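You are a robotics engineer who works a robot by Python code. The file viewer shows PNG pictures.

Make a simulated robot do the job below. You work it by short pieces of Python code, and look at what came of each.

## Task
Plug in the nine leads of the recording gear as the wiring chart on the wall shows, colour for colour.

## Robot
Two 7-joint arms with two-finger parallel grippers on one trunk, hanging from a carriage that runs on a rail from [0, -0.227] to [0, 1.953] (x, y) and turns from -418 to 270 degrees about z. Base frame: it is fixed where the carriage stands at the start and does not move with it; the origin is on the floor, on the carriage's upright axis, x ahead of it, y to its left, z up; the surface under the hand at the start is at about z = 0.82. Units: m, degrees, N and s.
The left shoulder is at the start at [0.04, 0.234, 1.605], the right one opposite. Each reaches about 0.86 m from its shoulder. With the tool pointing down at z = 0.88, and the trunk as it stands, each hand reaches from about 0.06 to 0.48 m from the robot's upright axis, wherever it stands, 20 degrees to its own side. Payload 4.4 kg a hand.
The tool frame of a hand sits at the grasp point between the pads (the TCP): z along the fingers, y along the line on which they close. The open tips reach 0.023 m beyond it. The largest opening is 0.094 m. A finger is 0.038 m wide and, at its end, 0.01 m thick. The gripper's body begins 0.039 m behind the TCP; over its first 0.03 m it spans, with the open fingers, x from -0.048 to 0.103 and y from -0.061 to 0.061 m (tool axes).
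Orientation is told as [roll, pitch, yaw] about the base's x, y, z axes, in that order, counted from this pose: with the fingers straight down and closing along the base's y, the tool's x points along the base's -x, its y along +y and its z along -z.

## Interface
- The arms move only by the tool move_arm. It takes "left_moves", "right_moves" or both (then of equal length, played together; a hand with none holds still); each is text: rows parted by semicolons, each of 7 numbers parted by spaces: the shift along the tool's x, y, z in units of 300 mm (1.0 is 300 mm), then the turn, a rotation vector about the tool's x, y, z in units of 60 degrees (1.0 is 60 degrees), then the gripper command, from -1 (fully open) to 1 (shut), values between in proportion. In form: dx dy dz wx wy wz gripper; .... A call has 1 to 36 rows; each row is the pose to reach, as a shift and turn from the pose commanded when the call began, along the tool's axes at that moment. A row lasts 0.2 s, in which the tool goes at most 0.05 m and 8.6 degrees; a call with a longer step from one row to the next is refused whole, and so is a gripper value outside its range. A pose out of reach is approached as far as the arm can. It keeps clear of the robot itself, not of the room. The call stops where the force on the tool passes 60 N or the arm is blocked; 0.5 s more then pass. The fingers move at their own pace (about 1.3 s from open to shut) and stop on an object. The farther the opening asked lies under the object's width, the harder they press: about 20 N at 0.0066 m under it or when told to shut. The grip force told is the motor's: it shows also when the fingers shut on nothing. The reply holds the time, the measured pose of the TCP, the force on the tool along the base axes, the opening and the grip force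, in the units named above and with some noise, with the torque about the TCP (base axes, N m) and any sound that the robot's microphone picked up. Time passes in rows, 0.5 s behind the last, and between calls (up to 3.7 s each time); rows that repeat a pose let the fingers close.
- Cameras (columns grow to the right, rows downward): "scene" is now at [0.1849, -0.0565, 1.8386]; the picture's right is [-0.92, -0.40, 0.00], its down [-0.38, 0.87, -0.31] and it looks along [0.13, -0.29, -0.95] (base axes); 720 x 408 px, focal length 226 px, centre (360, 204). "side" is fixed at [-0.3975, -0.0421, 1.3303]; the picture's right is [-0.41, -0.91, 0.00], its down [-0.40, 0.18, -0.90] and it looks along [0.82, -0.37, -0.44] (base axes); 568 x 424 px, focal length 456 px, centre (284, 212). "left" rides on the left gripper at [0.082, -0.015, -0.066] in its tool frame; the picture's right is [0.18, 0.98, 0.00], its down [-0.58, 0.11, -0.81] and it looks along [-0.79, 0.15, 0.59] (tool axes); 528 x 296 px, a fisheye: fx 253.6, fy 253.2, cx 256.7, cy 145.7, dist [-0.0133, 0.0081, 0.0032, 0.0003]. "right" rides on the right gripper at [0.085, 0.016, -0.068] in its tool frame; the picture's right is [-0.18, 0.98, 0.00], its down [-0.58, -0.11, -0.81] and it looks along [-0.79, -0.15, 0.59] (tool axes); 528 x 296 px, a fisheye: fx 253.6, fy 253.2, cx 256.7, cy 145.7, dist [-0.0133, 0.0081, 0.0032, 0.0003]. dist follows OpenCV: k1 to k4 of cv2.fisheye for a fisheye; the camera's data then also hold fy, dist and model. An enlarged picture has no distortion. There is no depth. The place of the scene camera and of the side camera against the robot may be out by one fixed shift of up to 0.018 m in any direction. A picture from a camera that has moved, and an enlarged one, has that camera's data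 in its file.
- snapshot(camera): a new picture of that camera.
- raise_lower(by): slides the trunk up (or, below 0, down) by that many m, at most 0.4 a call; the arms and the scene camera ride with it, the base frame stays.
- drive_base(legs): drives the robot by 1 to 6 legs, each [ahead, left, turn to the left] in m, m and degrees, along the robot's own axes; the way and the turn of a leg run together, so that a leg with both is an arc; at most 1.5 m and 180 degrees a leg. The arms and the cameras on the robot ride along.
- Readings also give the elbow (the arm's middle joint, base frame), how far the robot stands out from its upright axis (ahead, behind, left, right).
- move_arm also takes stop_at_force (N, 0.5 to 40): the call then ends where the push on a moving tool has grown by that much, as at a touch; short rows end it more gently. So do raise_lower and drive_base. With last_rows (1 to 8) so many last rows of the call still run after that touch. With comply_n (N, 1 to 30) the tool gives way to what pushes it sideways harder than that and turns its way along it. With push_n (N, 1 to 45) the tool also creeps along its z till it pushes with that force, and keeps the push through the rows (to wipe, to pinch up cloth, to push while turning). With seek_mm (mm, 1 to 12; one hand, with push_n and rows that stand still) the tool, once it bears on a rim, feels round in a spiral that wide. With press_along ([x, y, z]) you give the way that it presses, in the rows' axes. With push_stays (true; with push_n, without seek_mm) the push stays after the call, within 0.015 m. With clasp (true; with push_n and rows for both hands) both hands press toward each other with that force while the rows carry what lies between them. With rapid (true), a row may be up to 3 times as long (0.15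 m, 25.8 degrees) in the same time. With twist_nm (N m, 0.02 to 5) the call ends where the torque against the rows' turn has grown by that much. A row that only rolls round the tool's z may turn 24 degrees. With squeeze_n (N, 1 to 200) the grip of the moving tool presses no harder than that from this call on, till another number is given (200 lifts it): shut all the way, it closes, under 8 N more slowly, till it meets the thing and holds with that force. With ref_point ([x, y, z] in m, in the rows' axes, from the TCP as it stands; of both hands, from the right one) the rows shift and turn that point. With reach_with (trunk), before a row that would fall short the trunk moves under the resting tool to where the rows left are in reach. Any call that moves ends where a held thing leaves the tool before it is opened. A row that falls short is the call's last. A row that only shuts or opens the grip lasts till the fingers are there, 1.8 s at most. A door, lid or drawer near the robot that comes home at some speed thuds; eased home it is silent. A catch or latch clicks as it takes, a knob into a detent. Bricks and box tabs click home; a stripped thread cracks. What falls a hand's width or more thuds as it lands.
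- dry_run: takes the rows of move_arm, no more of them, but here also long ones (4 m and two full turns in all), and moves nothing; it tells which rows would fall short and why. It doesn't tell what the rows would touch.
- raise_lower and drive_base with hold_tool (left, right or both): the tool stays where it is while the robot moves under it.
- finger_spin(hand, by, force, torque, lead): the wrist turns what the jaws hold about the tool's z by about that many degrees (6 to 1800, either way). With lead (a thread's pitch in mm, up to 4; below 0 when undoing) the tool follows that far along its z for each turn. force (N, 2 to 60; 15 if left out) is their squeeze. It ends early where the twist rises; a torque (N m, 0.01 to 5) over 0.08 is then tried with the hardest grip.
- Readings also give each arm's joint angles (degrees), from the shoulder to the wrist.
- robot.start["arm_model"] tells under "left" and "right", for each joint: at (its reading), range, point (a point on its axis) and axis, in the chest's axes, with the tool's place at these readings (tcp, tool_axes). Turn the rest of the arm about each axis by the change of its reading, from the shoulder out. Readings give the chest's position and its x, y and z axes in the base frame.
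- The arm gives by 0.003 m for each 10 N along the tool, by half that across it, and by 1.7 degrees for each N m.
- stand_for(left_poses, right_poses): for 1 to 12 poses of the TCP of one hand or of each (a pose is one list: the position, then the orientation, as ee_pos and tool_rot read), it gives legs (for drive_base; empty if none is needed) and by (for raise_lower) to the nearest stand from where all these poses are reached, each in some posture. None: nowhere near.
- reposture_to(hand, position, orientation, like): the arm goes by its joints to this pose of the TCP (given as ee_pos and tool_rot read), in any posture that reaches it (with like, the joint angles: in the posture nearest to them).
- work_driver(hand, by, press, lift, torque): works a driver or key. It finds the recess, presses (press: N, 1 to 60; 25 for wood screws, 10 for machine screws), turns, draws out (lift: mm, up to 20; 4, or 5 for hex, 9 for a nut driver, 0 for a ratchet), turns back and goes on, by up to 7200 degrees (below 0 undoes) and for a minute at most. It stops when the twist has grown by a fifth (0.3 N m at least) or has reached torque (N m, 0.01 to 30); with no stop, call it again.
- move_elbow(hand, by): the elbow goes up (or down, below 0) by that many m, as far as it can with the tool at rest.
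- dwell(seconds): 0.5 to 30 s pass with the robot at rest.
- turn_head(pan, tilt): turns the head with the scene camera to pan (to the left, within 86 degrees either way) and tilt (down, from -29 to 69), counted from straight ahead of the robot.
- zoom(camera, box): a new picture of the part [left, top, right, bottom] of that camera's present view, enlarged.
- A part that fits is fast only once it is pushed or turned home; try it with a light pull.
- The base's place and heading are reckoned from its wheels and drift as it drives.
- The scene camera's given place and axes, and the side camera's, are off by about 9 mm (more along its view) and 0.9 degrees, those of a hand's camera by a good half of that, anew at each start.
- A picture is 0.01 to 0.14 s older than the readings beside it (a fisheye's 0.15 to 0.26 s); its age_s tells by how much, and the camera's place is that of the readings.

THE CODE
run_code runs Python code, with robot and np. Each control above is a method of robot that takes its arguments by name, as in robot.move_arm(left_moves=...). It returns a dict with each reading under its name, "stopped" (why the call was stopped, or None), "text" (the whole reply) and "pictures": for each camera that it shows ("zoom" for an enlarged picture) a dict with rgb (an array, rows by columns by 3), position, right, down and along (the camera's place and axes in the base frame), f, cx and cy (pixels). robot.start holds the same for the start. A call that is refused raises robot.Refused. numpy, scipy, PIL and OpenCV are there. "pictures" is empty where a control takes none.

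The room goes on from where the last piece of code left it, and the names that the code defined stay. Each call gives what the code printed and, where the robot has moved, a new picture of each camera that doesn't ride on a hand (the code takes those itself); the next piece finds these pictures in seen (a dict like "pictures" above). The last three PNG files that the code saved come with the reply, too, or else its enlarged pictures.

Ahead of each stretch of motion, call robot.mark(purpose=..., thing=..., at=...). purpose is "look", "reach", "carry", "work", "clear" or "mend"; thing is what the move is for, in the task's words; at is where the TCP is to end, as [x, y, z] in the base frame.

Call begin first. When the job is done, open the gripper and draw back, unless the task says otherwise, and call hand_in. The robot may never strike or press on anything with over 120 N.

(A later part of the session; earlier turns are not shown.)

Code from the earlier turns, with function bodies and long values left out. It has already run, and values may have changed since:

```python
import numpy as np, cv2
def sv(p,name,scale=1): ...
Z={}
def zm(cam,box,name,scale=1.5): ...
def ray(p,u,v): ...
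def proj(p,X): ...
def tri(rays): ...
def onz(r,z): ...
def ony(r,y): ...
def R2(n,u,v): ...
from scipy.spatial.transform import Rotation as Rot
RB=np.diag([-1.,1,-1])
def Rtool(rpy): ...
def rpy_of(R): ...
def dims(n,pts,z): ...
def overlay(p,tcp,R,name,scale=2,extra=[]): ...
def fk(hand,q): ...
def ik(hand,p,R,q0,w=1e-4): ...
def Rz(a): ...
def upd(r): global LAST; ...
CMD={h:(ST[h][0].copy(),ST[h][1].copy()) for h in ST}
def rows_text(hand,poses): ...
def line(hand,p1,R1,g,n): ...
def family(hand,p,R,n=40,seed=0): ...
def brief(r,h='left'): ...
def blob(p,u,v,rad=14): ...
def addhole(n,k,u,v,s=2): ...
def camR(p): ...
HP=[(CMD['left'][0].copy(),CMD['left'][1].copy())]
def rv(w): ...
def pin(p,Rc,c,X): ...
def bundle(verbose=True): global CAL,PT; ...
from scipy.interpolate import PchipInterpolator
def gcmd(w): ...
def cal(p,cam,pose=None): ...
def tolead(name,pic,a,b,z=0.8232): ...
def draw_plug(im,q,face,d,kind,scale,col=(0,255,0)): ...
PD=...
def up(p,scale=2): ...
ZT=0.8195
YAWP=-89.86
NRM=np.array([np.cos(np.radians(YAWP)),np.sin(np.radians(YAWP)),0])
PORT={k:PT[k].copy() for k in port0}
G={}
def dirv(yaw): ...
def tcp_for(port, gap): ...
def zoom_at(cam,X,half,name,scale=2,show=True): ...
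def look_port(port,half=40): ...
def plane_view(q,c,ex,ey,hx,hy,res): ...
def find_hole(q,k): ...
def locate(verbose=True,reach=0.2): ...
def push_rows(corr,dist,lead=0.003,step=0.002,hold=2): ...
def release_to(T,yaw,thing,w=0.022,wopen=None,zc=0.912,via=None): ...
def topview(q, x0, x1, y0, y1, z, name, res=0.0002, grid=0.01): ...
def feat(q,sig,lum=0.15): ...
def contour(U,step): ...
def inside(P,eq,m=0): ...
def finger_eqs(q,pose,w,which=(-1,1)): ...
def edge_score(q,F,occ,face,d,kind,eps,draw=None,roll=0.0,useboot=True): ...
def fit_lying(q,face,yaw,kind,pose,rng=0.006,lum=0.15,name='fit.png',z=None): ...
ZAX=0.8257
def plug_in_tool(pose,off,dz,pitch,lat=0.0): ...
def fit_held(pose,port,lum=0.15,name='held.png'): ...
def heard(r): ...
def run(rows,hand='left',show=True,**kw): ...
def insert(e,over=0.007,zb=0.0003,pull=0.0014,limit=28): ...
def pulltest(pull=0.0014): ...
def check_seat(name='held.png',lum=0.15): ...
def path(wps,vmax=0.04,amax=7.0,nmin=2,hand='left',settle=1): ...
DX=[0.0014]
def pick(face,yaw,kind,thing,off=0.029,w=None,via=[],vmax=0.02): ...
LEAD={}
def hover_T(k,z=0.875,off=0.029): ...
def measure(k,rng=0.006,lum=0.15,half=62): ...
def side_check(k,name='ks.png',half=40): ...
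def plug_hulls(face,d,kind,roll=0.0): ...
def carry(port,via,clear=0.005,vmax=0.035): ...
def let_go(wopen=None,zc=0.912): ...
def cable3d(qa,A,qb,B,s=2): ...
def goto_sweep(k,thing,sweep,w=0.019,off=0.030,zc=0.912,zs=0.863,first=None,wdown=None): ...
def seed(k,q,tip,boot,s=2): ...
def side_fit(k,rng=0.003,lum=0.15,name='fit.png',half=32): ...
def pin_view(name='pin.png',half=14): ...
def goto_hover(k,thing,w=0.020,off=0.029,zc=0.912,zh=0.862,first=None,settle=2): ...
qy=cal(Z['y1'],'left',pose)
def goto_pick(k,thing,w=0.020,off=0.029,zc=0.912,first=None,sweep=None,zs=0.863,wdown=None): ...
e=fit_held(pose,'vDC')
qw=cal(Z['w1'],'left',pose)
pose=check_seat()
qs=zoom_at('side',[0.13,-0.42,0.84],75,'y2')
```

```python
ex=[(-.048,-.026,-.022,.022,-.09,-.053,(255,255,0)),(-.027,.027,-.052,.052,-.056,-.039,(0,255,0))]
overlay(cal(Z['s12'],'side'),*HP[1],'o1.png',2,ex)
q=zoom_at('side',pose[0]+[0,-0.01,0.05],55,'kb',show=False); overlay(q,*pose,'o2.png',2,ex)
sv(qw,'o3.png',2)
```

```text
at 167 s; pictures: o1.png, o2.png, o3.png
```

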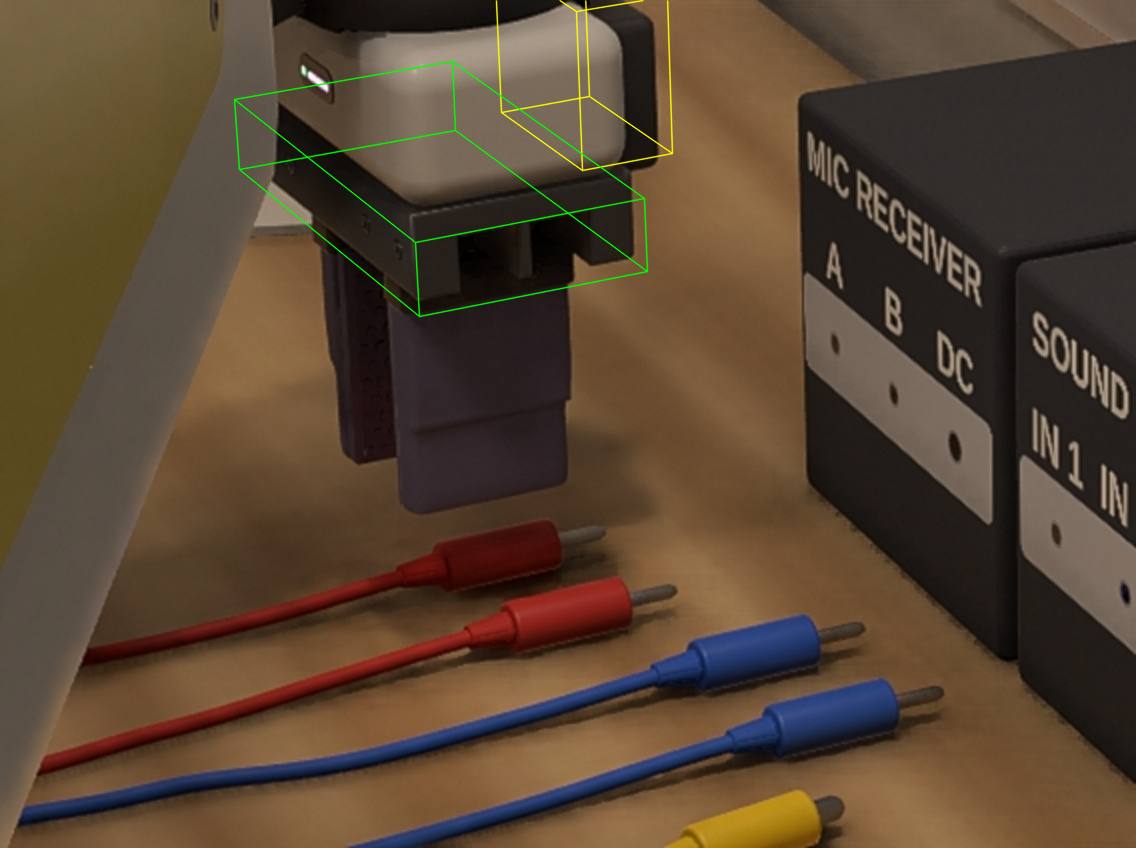

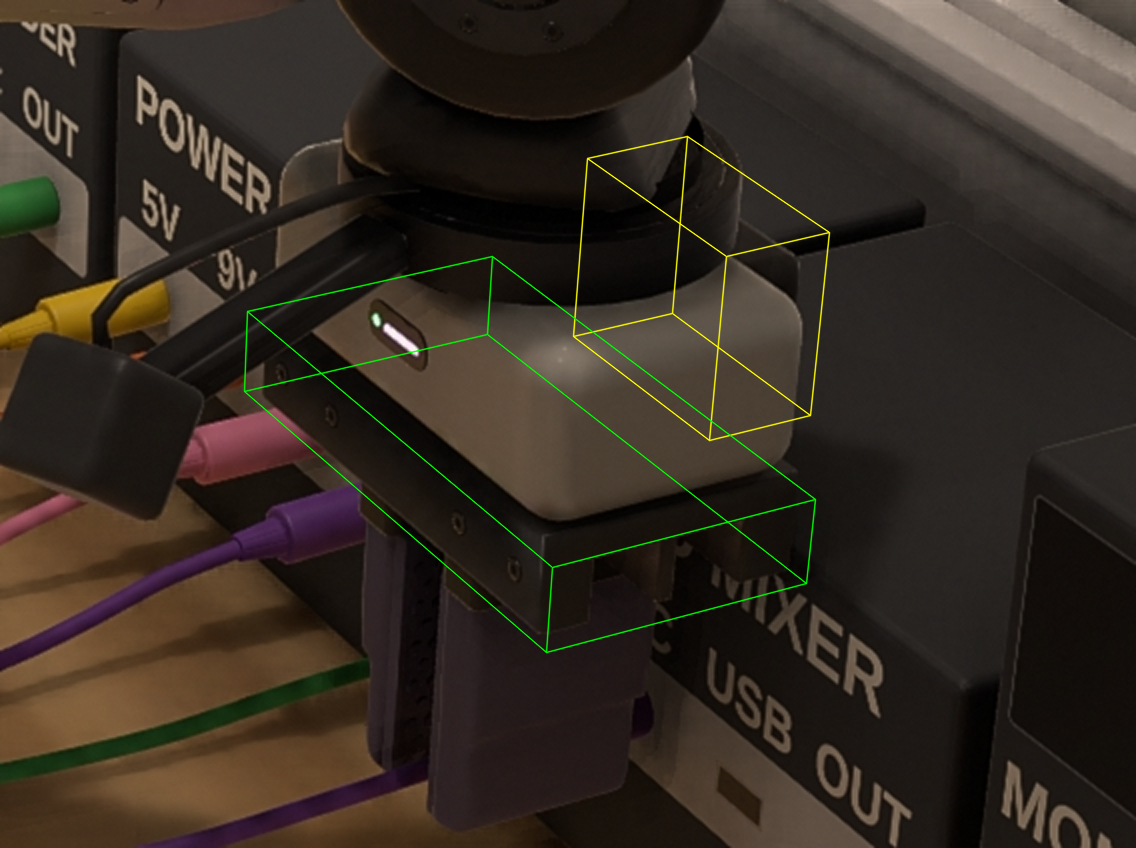

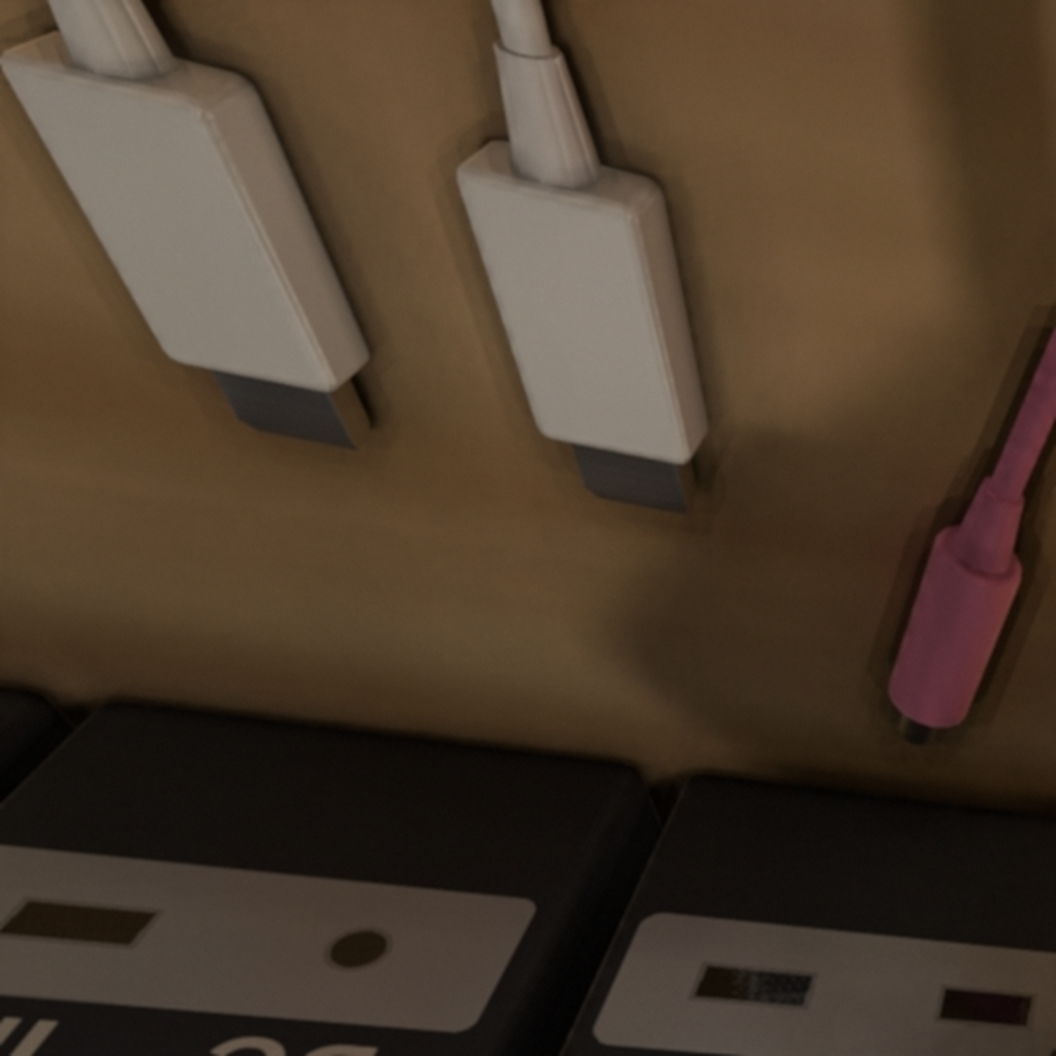

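```python
seed('pk2',qs,(684,297),(497,309)); 
f,yaw,kind=measure('pk2',rng=0.003,half=45)
TH=62.0
def Rup(yaw,th=None):
    th=np.radians(TH if th is None else th); d=dirv(yaw); u=np.array([0,0,1.])
    z=d*np.sin(th)-u*np.cos(th); x=d*np.cos(th)+u*np.sin(th); return np.array([x,np.cross(z,x),z]).T
def up_tcp(face,yaw,back=0.020,zc=ZT+0.0006):
    R=Rup(yaw); corner=np.array(face)-dirv(yaw)*back; corner[2]=zc
    return corner-R@np.array([-0.019,0,0.023]),R
Tp,Rp=up_tcp(f,yaw); print(Tp,rpy_of(Rp))
C=np.array(LAST['chest position']); Rc=np.array(LAST['chest axes']).T; print(C,Rc,LAST['left_joint angles'])
def roll_path(p1,p2,p3,yaw1,n=26,sign=1,w=0.02):
    P0_,R0_=CMD['left']; y0=rpy_of(R0_)[2]; out=[]
    sp=PchipInterpolator([0,0.16,0.55,0.85,1],np.array([P0_,P0_+[0,0.008,0.035],p1,p2,p3]))
    for i in range(1,n+1):
        t=i/n; s=np.clip((t-0.12)/0.80,0,1); s=0.6*s+0.4*(3*s*s-2*s**3)
        a=np.clip((t-0.35)/0.6,0,1); a=0.5*a+0.5*(3*a*a-2*a**3)
        Rr=Rz(y0+(yaw1-y0)*s)@RB@Rot.from_euler('z',sign*180*s,degrees=True).as_matrix()
        ax=np.cross(dirv(y0+(yaw1-y0)*s),[0,0,1.]); out.append((sp(t),rv(ax*np.radians(TH)*a)@Rr,gcmd(w)))
    return out
for sign in(1,-1):
    rows=roll_path([0.21,-0.385,0.965],Tp+[0,0.01,0.075],Tp+[0,0,0.03],yaw,n=34,sign=sign)
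    print(sign,'end err',np.degrees(Rot.from_matrix(rows[-1][1].T@Rp).magnitude()),'max step',max(np.degrees(Rot.from_matrix(a[1].T@b[1]).magnitude()) for a,b in zip(rows,rows[1:])))
    q=np.array(LAST['left_joint angles'])
    for i,(p_,R_,g) in enumerate(rows+[(Tp,Rp,0)]):
        q,e_=ik('left',Rc.T@(p_-C),Rc.T@R_,q)
        if i%6==4 or i>=33: print(i,np.round(q),round(e_,4),np.round(C+Rc@fk('left',q)[2][3],2))
    print(robot.dry_run(left_moves=rows_text('left',rows+[(Tp,Rp,0)]))['text'])
```

```text
pk2 len 47.7 (array([ 0.1788, -0.4773,  0.8257]), np.float64(-108.99454388899387))
holes [('vUSB', [-0.7, 1.0, 13.6, 5.8]), ('vOUT', [-1.3, 0.9, 15.9, 6.0]), ('oDC', [-2.0, 0.9, 7.2, 6.9]), ('oIN', [-2.8, 0.9, 16.0, 6.0])]
hand delta mm [ 0.39 -1.65 -0.23] deg [-0.01 -0.11  0.13] res 0.4
lying fit: face [ 0.1794 -0.4773  0.8257] yaw -108.3 shift [ 0.6 -0.   0.7] score 0.508
[ 0.1893 -0.4475  0.8477] [ 0.     62.     71.6833]
[ 0.0001 -0.0515  1.3042] [[-0.4343  0.9008 -0.0001]
 [-0.9008 -0.4343  0.0003]
 [ 0.0002  0.0003  1.    ]] [-21.0, 40.0, 2.7, 124.0, 38.5, -97.7, 45.5]
1 end err 1.8015208788101797e-14 max step 9.384090378284501
4 [ -22.   43.    5.  130.   42. -101.   44.] 0.0 [ 0.46 -0.23  1.04]
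10 [-28.  54.   2. 138.  48. -96.  19.] 0.0 [ 0.5  -0.26  1.1 ]
16 [-33.  36.  10. 144.  32. -99. -45.] 0.0306 [ 0.46 -0.16  1.04]
22 [ -23.  -23.   39.  144.   18.  -82. -161.] 0.0289 [ 0.13 -0.03  0.97]
28 [ -42.    2.   17.  137.   14.  -43. -172.] 0.0 [0.31 0.01 1.  ]
33 [ -43.    8.   11.  127.    7.  -23. -172.] 0.0 [ 0.35 -0.01  1.01]
34 [ -41.    8.   10.  121.    6.  -19. -172.] 0.0 [ 0.34 -0.01  1.01]
left hand would fall short: row 15, 16, 17, 18, 19, 20, 21, 22, 23, 24, 25, 26, 27, 28 (row 15: joint 4 at its end (1 is at the shoulder); short by 0.01 m and 8.0 degrees; another posture of the arm reaches the last pose; with reach_with the robot looks for a place from which the rows are in reach)
-1 end err 8.859655874320938e-15 max step 8.001351397565797
4 [ -22.   40.    6.  130.   41. -103.   50.] 0.0 [ 0.45 -0.23  1.03]
10 [ -23.   30.   13.  138.   36. -114.   76.] 0.0 [ 0.41 -0.18  1.  ]
16 [ -22.    2.   26.  144.   14. -115.   86.] 0.0306 [ 0.26 -0.1   0.95]
22 [-23. -23.  39. 144.  18. -82. 101.] 0.0289 [ 0.13 -0.03  0.97]
28 [-30. -23.  35. 137.  33. -55. 130.] 0.0 [0.14 0.   0.99]
33 [-30. -21.  35. 127.  47. -42. 127.] 0.0 [0.15 0.   0.98]
34 [-30. -20.  33. 121.  50. -37. 123.] 0.0 [0.16 0.   0.98]
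left hand would fall short: row 15, 16, 17, 18, 19, 20, 21, 22, 23, 24, 25, 26 (row 15: joint 4 at its end (1 is at the shoulder); short by 0.01 m and 7.0 degrees; another posture of the arm reaches the last pose; with reach_with the robot looks for a place from which the rows are in reach)
at 167 s; pictures: scene, side, fit.png
```

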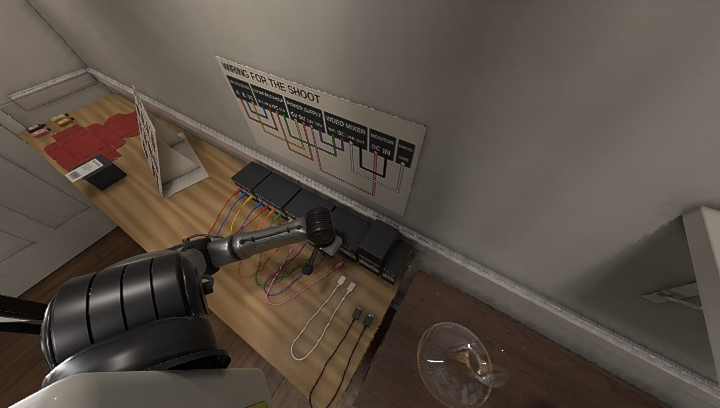

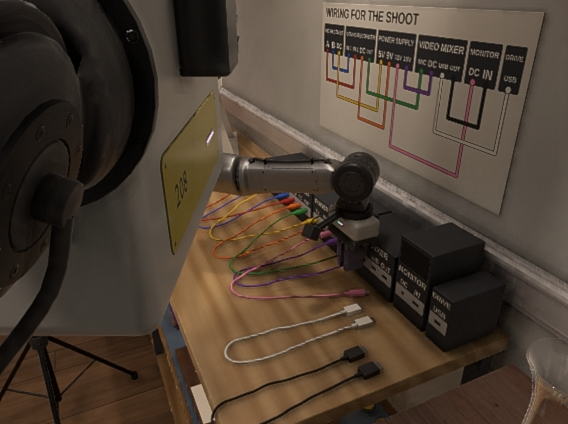

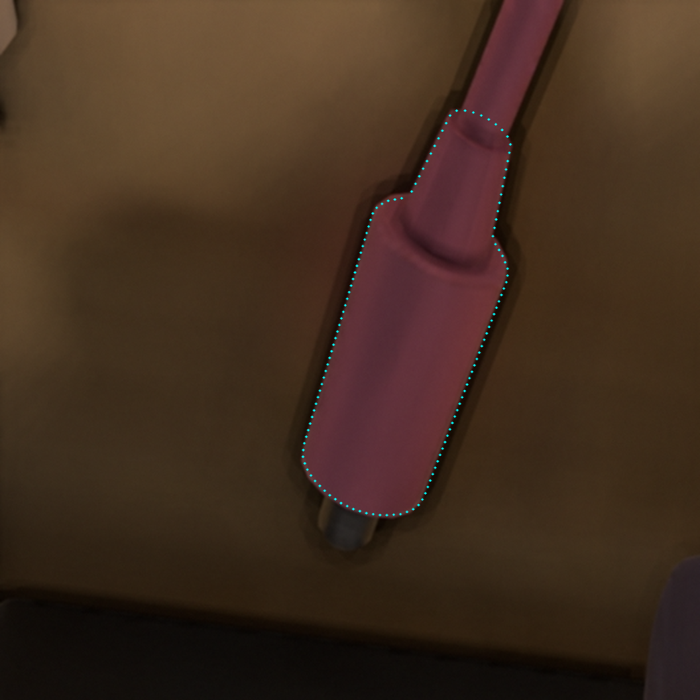

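```python
def seat_up(port,gap=0.0):
    R=Rup(YAWP); corner=PORT[port]-NRM*(0.020+gap)-[0,0,0.0056]; return corner-R@np.array([-0.019,0,0.023]),R
keys={'pk2':(Tp,Rp),'oDC':seat_up('oDC'),'bk1':up_tcp(*LEAD['bk1'][:2]),'oIN':seat_up('oIN')}
def fam(p,R,C,n=30):
    rng=np.random.default_rng(1);out=[]
    for i in range(n):
        q0=np.array([rng.uniform(-60,30),rng.uniform(-20,70),rng.uniform(-50,60),110,rng.uniform(-120,120),-40,rng.uniform(-170,170)])
        q,e=ik('left',Rc.T@(p-C),Rc.T@R,q0,1e-5)
        if e<3e-4 and q[5]<0: out.append((q,C+Rc@fk('left',q)[2][3]))
    out.sort(key=lambda a:a[0][1]); return out
for h in(1.304,1.40):
    print('H',h)
    for k,(p_,R_) in keys.items():
        F=fam(p_,R_,np.array([C[0],C[1],h]))
        for j in np.unique(np.linspace(0,len(F)-1,5).astype(int)): print('  ',k,np.round(F[j][0]),np.round(F[j][1],2))
```

```text
H 1.304
   pk2 [-28. -23.  37. 121.  52. -41. 118.] [ 0.14 -0.    0.98]
   pk2 [-31. -20.  33. 121.  50. -37. 123.] [0.16 0.   0.98]
   pk2 [-40.   3.  14. 121.  19. -20. 171.] [ 0.31 -0.    1.  ]
   pk2 [ -43.   25.   -1.  121.  -35.  -24. -120.] [ 0.42 -0.07  1.03]
   pk2 [-15.  64. -55. 121. -53. -62. -68.] [ 0.5  -0.3   1.12]
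   oDC [ -30.  -17.    8.  125.  -26.  -32. -163.] [ 0.16 -0.01  0.98]
   oDC [ -28.   15.  -14.  125.  -45.  -54. -119.] [ 0.34 -0.1   0.97]
   oDC [ -20.   33.  -30.  125.  -45.  -70. -102.] [ 0.4  -0.19  0.99]
   oDC [-18.  36. -34. 125. -44. -73. -99.] [ 0.41 -0.21  1.  ]
   oDC [ -2.  48. -56. 125. -40. -85. -84.] [ 0.42 -0.31  1.03]
   bk1 [ -44.  -21.   -7.  119.  -75.  -26. -116.] [0.17 0.07 1.03]
   bk1 [ -40.   -3.  -20.  119.  -74.  -46. -107.] [0.26 0.02 1.  ]
   bk1 [-31.  14. -35. 119. -68. -66. -99.] [ 0.33 -0.07  0.98]
   bk1 [-28.  18. -39. 119. -67. -72. -96.] [ 0.34 -0.1   0.97]
   bk1 [  -1.   34.  -73.  119.  -53. -100.  -80.] [ 0.36 -0.27  0.98]
   oIN [ -28.  -21.    5.  124.  -33.  -32. -161.] [ 0.14 -0.01  0.98]
   oIN [ -25.   11.  -17.  124.  -47.  -56. -121.] [ 0.3  -0.1   0.96]
   oIN [ -16.   29.  -34.  124.  -46.  -73. -104.] [ 0.37 -0.2   0.97]
   oIN [ -14.   32.  -37.  124.  -45.  -75. -101.] [ 0.38 -0.22  0.98]
   oIN [  3.  43. -60. 124. -39. -89. -86.] [ 0.39 -0.32  1.01]
H 1.4
   pk2 [-22. -23.  43. 101.  68. -37.  94.] [ 0.13 -0.04  1.06]
   pk2 [-30. -12.  28. 101.  70. -23. 105.] [ 0.2  -0.02  1.07]
   pk2 [-36.   6.   9. 101.  18.  -5. 172.] [ 0.32 -0.04  1.08]
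   pk2 [-35.  27. -12. 101. -70. -22. -82.] [ 0.42 -0.11  1.11]
   pk2 [-11.  53. -60. 101. -62. -56. -59.] [ 0.46 -0.29  1.16]
   oDC [ -26.  -21.   16.  107.  -27.  -15. -162.] [ 0.14 -0.02  1.07]
   oDC [ -27.   10.  -12.  107.  -57.  -42. -106.] [ 0.31 -0.09  1.06]
   oDC [-19.  29. -33. 107. -53. -60. -89.] [ 0.38 -0.19  1.07]
   oDC [-18.  30. -35. 107. -53. -62. -88.] [ 0.38 -0.2   1.07]
   oDC [  1.  43. -63. 107. -44. -79. -72.] [ 0.4  -0.31  1.11]
   bk1 [-36. -11.  -9. 100. -92. -33. -87.] [0.21 0.02 1.09]
   bk1 [-32.   3. -23. 100. -81. -49. -86.] [ 0.28 -0.03  1.07]
   bk1 [-27.  13. -36. 100. -74. -62. -82.] [ 0.31 -0.09  1.06]
   bk1 [-21.  19. -45. 100. -69. -70. -79.] [ 0.33 -0.13  1.06]
   bk1 [  5.  31. -82. 100. -48. -96. -64.] [ 0.33 -0.29  1.06]
   oIN [ -25.  -23.   13.  106.  -40.  -16. -152.] [ 0.12 -0.02  1.07]
   oIN [ -24.    6.  -14.  106.  -59.  -43. -108.] [ 0.28 -0.09  1.05]
   oIN [-16.  25. -35. 106. -54. -62. -92.] [ 0.35 -0.19  1.06]
   oIN [-15.  26. -37. 106. -53. -64. -90.] [ 0.35 -0.2   1.06]
   oIN [  4.  39. -65. 106. -43. -81. -74.] [ 0.37 -0.31  1.09]
at 167 s; pictures: none, as the robot has not moved
```

```python
P,R=CMD['left']
let_go()
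robot.mark(purpose='clear',thing='purple lead, second plug',at=[float(P[0]),float(P[1]),float(P[2]+0.10)])
z0=LAST['chest position'][2]
r=robot.raise_lower(by=0.10); brief(r); print(r['chest position'],r['right_ee_pos'])
CMD['left']=(P+[0,0,0.10],R)
C=np.array(r['chest position']); q0=np.array(r['left_joint angles'])
Th=Tp+[0,0,0.032]
q1,e_=ik('left',Rc.T@(Th-C),Rc.T@Rp,np.array([-25,42,-33,105,-68,-42,-70.])); print(q0,q1,e_)
HB=[(-.019,.019,-.024,.024,-.04,.023),(-.027,.027,-.052,.052,-.088,-.039),(-.048,-.026,-.02,.02,-.087,-.049),(.065,.11,-.035,.005,-.095,-.05),(-.045,.045,-.05,.05,-.2,-.088)]
HV=np.array([[x,y,z] for b in HB for x in b[0:2] for y in b[2:4] for z in b[4:6]])
def clearance(p,R):
    V=p+HV@R.T; out=[]
    for b in[(-0.005,0.72,-0.61,-0.502,0.8,0.921),(0.049,0.131,-0.61,-0.502,0.8,0.971),(-1,1,-1,-0.66,0,2),(0.2,0.72,-0.51,-0.25,0.8,0.872)]:
        lo=np.array(b[0::2]);hi=np.array(b[1::2]); D=np.maximum(np.maximum(lo-V,V-hi),0); out.append(np.linalg.norm(D,axis=1).min())
    return np.round(out,3)
for t in np.linspace(0,1,9):
    p_,R_,pts=fk('left',q0+(q1-q0)*t); print(round(t,2),np.round(C+Rc@p_,3),clearance(C+Rc@p_,Rc@R_),np.round(C+Rc@pts[3],2))
```

```text
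t 169.5 stop None | left [0.2271, -0.4694, 0.9806] [0.3, 0.4, -90.2] F [0.1, 0.4, -0.2] M [0.0, 0.0, -0.02] w 0.0196 gf 0.0 elb [0.4408, -0.2276, 1.126] q [-21.1, 40.0, 2.6, 124.0, 38.4, -97.5, 45.1]
[-0.0002, -0.0505, 1.4045] [-0.3839, -0.1701, 1.0069]
[-21.1  40.    2.6 124.   38.4 -97.5  45.1] [-28.4783  46.0256 -32.592  107.2374 -62.8425 -42.8136 -72.1488] 5.122577960658596e-07
0.0 [ 0.226 -0.47   0.981] [0.039 0.065 0.142 0.085] [ 0.44 -0.23  1.13]
0.12 [ 0.238 -0.484  0.957] [0.012 0.051 0.132 0.057] [ 0.45 -0.22  1.13]
0.25 [ 0.247 -0.497  0.939] [0.    0.057 0.127 0.035] [ 0.45 -0.22  1.13]
0.38 [ 0.252 -0.506  0.927] [0.    0.06  0.116 0.021] [ 0.45 -0.22  1.14]
0.5 [ 0.251 -0.511  0.918] [0.    0.061 0.113 0.01 ] [ 0.46 -0.22  1.14]
0.62 [ 0.242 -0.509  0.91 ] [0.    0.05  0.116 0.   ] [ 0.46 -0.21  1.14]
0.75 [ 0.228 -0.499  0.902] [0.    0.045 0.125 0.   ] [ 0.46 -0.21  1.15]
0.88 [ 0.209 -0.479  0.893] [0.    0.049 0.15  0.   ] [ 0.47 -0.21  1.15]
1.0 [ 0.189 -0.448  0.88 ] [0.019 0.043 0.177 0.   ] [ 0.47 -0.2   1.15]
at 169 s; pictures: scene, side
```

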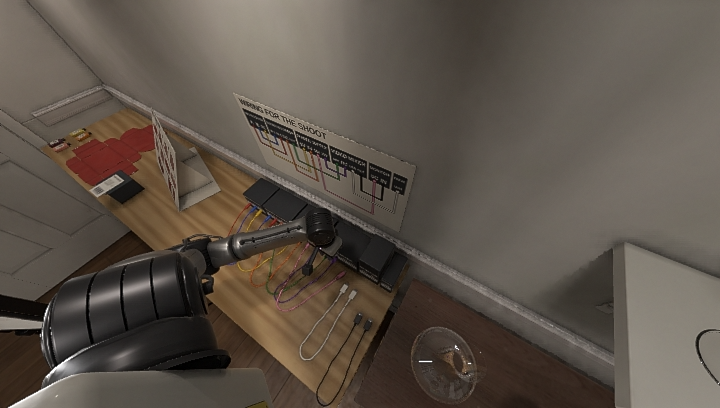

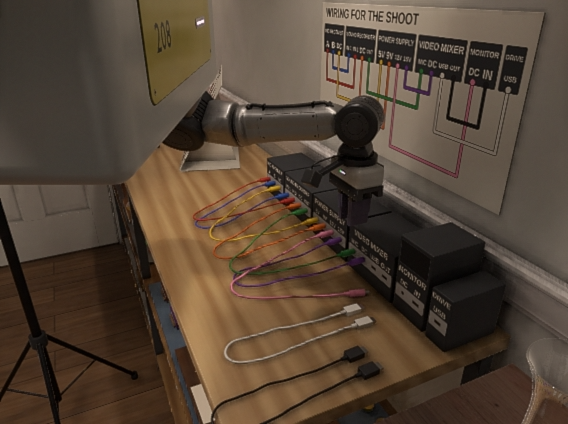

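```python
P,R=CMD['left']; Th=Tp+[0.0,0.002,0.030]
sp=PchipInterpolator([0,0.3,0.62,0.85,1],np.array([P,[0.214,-0.452,0.976],[0.197,-0.440,0.948],[0.191,-0.442,0.905],Th]))
Ra=Rc@fk('left',q0)[1]; Rb=Rc@fk('left',q1)[1]; Ea=Rot.from_matrix(Ra.T@R).as_rotvec()
def rollrows(n):
    out=[]
    for i in range(1,n+1):
        t=i/n; u=0.15*t+0.85*(3*t*t-2*t**3); s=np.clip(t/0.86,0,1); s=0.65*s+0.35*(3*s*s-2*s**3)
        out.append((sp(u),Rc@fk('left',q0+(q1-q0)*s)[1]@rv(Ea*(1-s)),gcmd(0.020)))
    out[-1]=(Th,Rp,gcmd(0.020)); return out
rows=rollrows(32); rows+=[rows[-1]]*2
print('max step',max(np.degrees(Rot.from_matrix(a[1].T@b[1]).magnitude()) for a,b in zip([(P,R)]+rows,rows)))
q=q0.copy()
for i,(p_,R_,g) in enumerate(rows):
    q,e_=ik('left',Rc.T@(p_-C),Rc.T@R_,q)
    if i%3==0: print(i,np.round(p_,3),clearance(p_,R_),np.round(q),round(e_,4),np.round(C+Rc@fk('left',q)[2][3],2),round(np.degrees(Rot.from_matrix(R.T@R_).magnitude())))
print(robot.dry_run(left_moves=rows_text('left',rows))['text'])
```

```text
max step 8.867466632595747
0 [ 0.226 -0.47   0.982] [0.041 0.066 0.143 0.086] [-22.  41.   2. 125.  36. -96.  44.] 0.0 [ 0.45 -0.23  1.13] 4
3 [ 0.225 -0.466  0.982] [0.043 0.063 0.15  0.082] [-23.  44.  -4. 128.  28. -93.  38.] 0.0 [ 0.46 -0.23  1.14] 18
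6 [ 0.221 -0.461  0.981] [0.045 0.07  0.163 0.077] [-23.  49. -12. 130.  18. -91.  31.] 0.0 [ 0.47 -0.25  1.16] 36
9 [ 0.217 -0.455  0.978] [0.05  0.074 0.168 0.072] [-21.  52. -23. 132.   4. -90.  21.] 0.0 [ 0.48 -0.26  1.17] 58
12 [ 0.21  -0.449  0.973] [0.05  0.073 0.174 0.067] [-18.  55. -34. 131. -10. -89.   8.] 0.0 [ 0.48 -0.27  1.18] 82
15 [ 0.203 -0.442  0.962] [0.045 0.059 0.183 0.052] [-15.  56. -45. 129. -23. -87.  -8.] 0.0 [ 0.48 -0.28  1.18] 108
18 [ 0.197 -0.44   0.946] [0.041 0.053 0.183 0.036] [-12.  57. -54. 125. -35. -82. -24.] 0.0 [ 0.48 -0.29  1.18] 134
21 [ 0.193 -0.441  0.924] [0.031 0.055 0.186 0.016] [ -9.  58. -61. 119. -44. -75. -39.] 0.0 [ 0.48 -0.3   1.18] 159
24 [ 0.191 -0.442  0.903] [0.028 0.047 0.186 0.   ] [ -6.  59. -67. 113. -52. -68. -51.] 0.0 [ 0.47 -0.31  1.19] 179
27 [ 0.19  -0.444  0.888] [0.023 0.046 0.181 0.   ] [ -4.  59. -70. 109. -57. -63. -59.] 0.0 [ 0.47 -0.32  1.19] 164
30 [ 0.189 -0.445  0.879] [0.021 0.045 0.179 0.   ] [ -3.  58. -70. 107. -58. -62. -58.] 0.0 [ 0.47 -0.32  1.18] 164
33 [ 0.189 -0.446  0.878] [0.021 0.045 0.179 0.   ] [ -3.  58. -70. 107. -58. -62. -58.] 0.0 [ 0.47 -0.32  1.18] 164
every row is in reach
at 169 s; pictures: scene, side
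```

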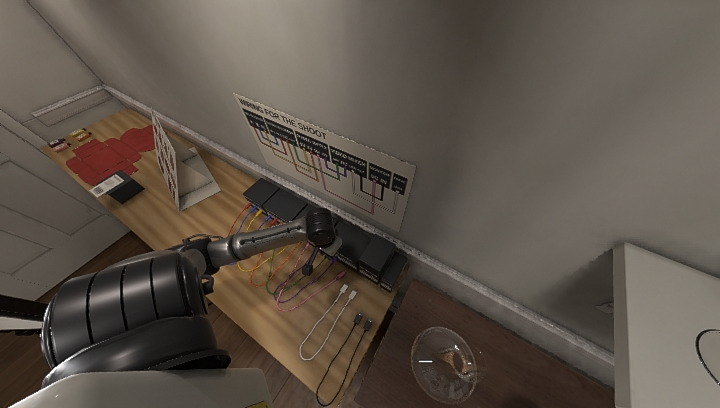

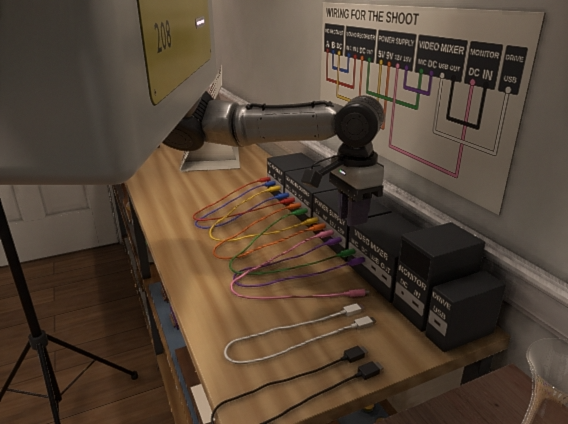

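```python
def rows_text(hand,poses):
    p0,R0=CMD[hand]; out=[]; prev=np.zeros(3)
    for p,R,g in poses:
        d=R0.T@(np.asarray(p)-p0)/0.3; w=Rot.from_matrix(R0.T@R).as_rotvec(); n=np.linalg.norm(w)
        if n>1e-6:
            w2=w*(1-2*np.pi/n)
            if np.linalg.norm(w2-prev)<np.linalg.norm(w-prev): w=w2
        prev=w
        out.append(' '.join('%.6f'%x for x in np.r_[d,np.degrees(w)/60,g]))
    return '; '.join(out)
rows=rollrows(34); rows+=[rows[-1]]*2
print('max step',max(np.degrees(Rot.from_matrix(a[1].T@b[1]).magnitude()) for a,b in zip([(P,R)]+rows,rows)))
t=robot.dry_run(left_moves=rows_text('left',rows))['text']; print(t)
assert t.startswith('every row')
robot.mark(purpose='reach',thing='pink lead, second plug',at=[float(x) for x in Tp])
r=run(rows); print(r['left_joint angles'])
sv(robot.snapshot(camera='left')['pictures']['left'],'l.png',2)
f,yaw,kind=measure('pk2',rng=0.003,half=55); side_check('pk2',half=75)
```

```text
max step 8.346180258738766
every row is in reach
t 177.0 stop None pos [0.1896, -0.4451, 0.8768] cmd [ 0.1893 -0.4455  0.8777] [0.3, 61.6, 71.9] F [-0.4, 0.0, -0.2] M [0.01, -0.01, 0.0] w 0.0196 0.2 elb [ 0.47 -0.32  1.18]
[-2.6, 58.4, -71.5, 106.8, -57.6, -62.5, -57.6]
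holes [('vUSB', [-0.7, 2.4, 13.7, 5.9]), ('vOUT', [-0.8, 2.5, 15.6, 5.9]), ('oDC', [-1.0, 2.6, 7.0, 6.8]), ('oIN', [-1.0, 2.5, 15.6, 5.9]), ('dUSB', [-1.1, 2.6, 13.8, 6.1])]
hand delta mm [ 0.62 -0.37  1.64] deg [-0.06  0.15 -0.05] res 0.3
lying fit: face [ 0.1795 -0.4768  0.8257] yaw -107.9 shift [0.1 0.5 0.4] score 0.454
at 177 s; pictures: scene, side, l.png, fit.png, ks.png
```

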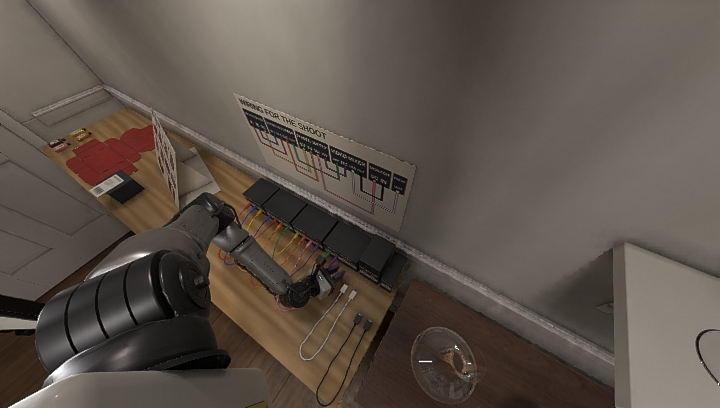

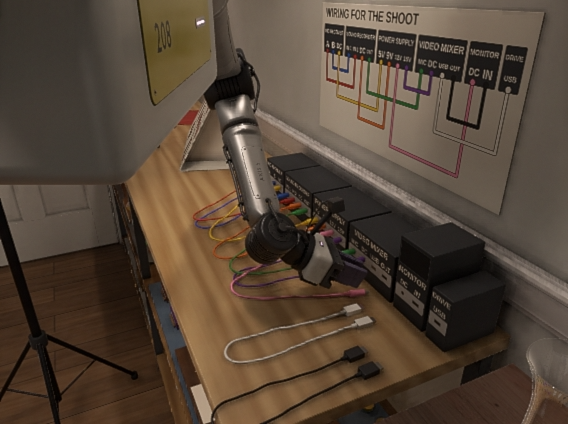

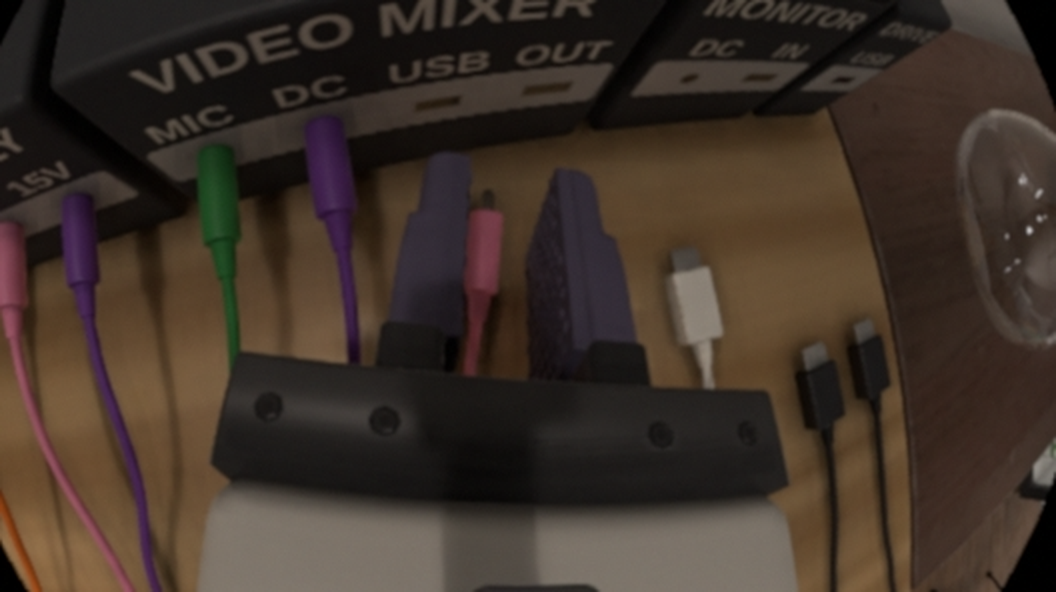

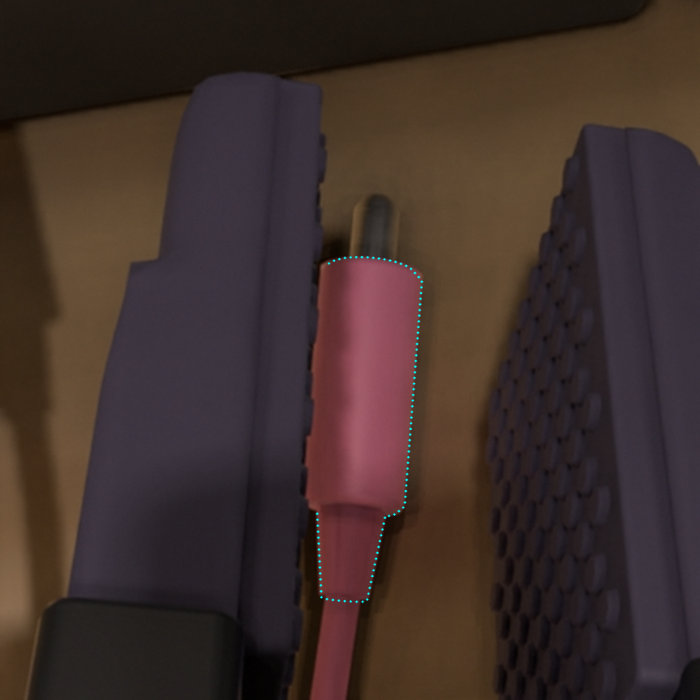

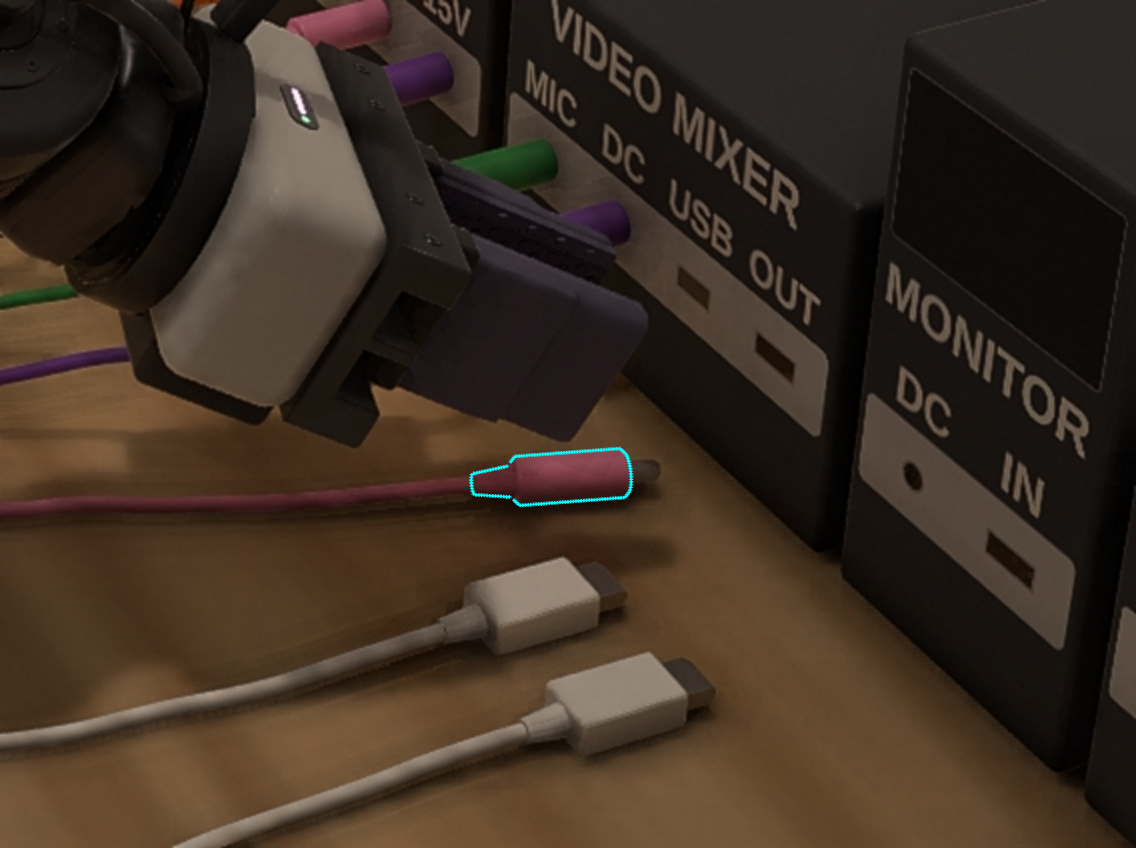

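```python
q=zoom_at('side',CMD['left'][0]+[0,-0.012,-0.01],28,'kb',show=False)
w=0.0196
overlay(q,*CMD['left'],'o1.png',2,[(-.019,.019,w/2,w/2+.010,0.003,.023,(0,255,0)),(-.019,.019,-w/2-.010,-w/2,0.003,.023,(0,255,0))])
print(CMD['left'][1][:,1])
```

```text
[-0.9493  0.3143 -0.    ]
at 177 s; pictures: o1.png
```

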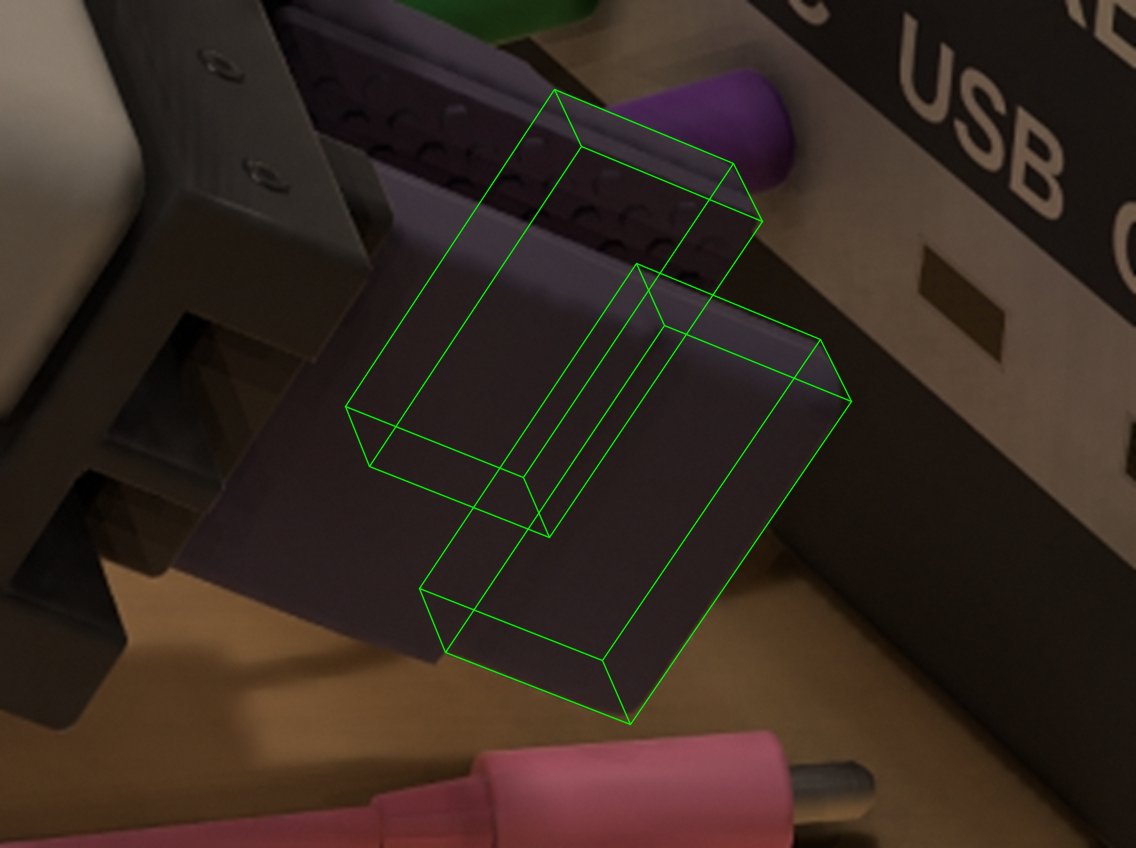

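```python
MUP=Rup(0).T@Rtool([0,0,0])
def plug_in_tool(pose,off,dz,pitch,lat=0.0):
    P,R=pose; R=R@G.get('M',np.eye(3)); d=R@np.array([-np.cos(pitch),0,-np.sin(pitch)])
    return P+R@np.array([-off,lat,dz]),d
_fe=finger_eqs
def finger_eqs(q,pose,w,which=(-1,1)):
    if 'M' in G: which=(-1,1) if np.linalg.norm(np.array(q['position'])-CAL['ts'])<1e-6 else (-1,)
    return _fe(q,pose,w,which)
def pick_up(face,yaw,kind,thing,back=0.0203,w=0.020,zc=ZT+0.0003,via=[]):
    T,R=up_tcp(face,yaw,back,zc); off=(np.array(face)-T)@dirv(yaw); T[0]-=DX[0]
    robot.mark(purpose='reach',thing=thing,at=[float(x) for x in T])
    rows=path(via+[(T,R,w)],vmax=0.02,nmin=4); rows+=[(T,R,1.0)]
    r=run(rows); G.clear(); G.update(kind=kind,off=off,dz=T[2]-face[2],thing=thing,w=r['left_grip_width'],dx=-DX[0],M=MUP,yaw=yaw)
    assert r['left_grip_width']>0.007
    return r
def carry_up(port,via,clear=0.005):
    T=tcp_for(port,PD[G['kind']][2]+clear); G['port']=port; y0=G['yaw']; n=len(via)
    robot.mark(purpose='carry',thing=G['thing'],at=[float(x) for x in T])
    return run(path([(np.array(v),Rup(y0+(YAWP-y0)*(i+1)/(n+0.5)),0.0) for i,v in enumerate(via)]+[(T,Rup(YAWP),0.0)],vmax=0.035,settle=3))
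DX[0]=0.0006
r=pick_up(np.array([0.1795,-0.4771,ZAX]),-108.1,'dc','pink lead, second plug'); print(G)
side_check('pk2',half=50)
q=zoom_at('left',LEAD['pk2'][0]+[0,0.012,0],45,'kh')
```

```text
t 179.0 stop None pos [0.1889, -0.4456, 0.8465] cmd [ 0.1887 -0.447   0.8474] [0.0, 61.9, 72.2] F [2.3, 0.5, 3.6] M [-0.03, -0.05, 0.05] w 0.0108 20.0 elb [ 0.45 -0.31  1.16]
{'kind': 'dc', 'off': np.float64(0.03168783494282339), 'dz': np.float64(0.021673850208395073), 'thing': 'pink lead, second plug', 'w': 0.0108, 'dx': -0.0006, 'M': array([[-0.4695,  0.    , -0.8829],
       [ 0.    , -1.    ,  0.    ],
       [-0.8829,  0.    ,  0.4695]]), 'yaw': -108.1}
at 179 s; pictures: scene, side, ks.png, kh.png
```

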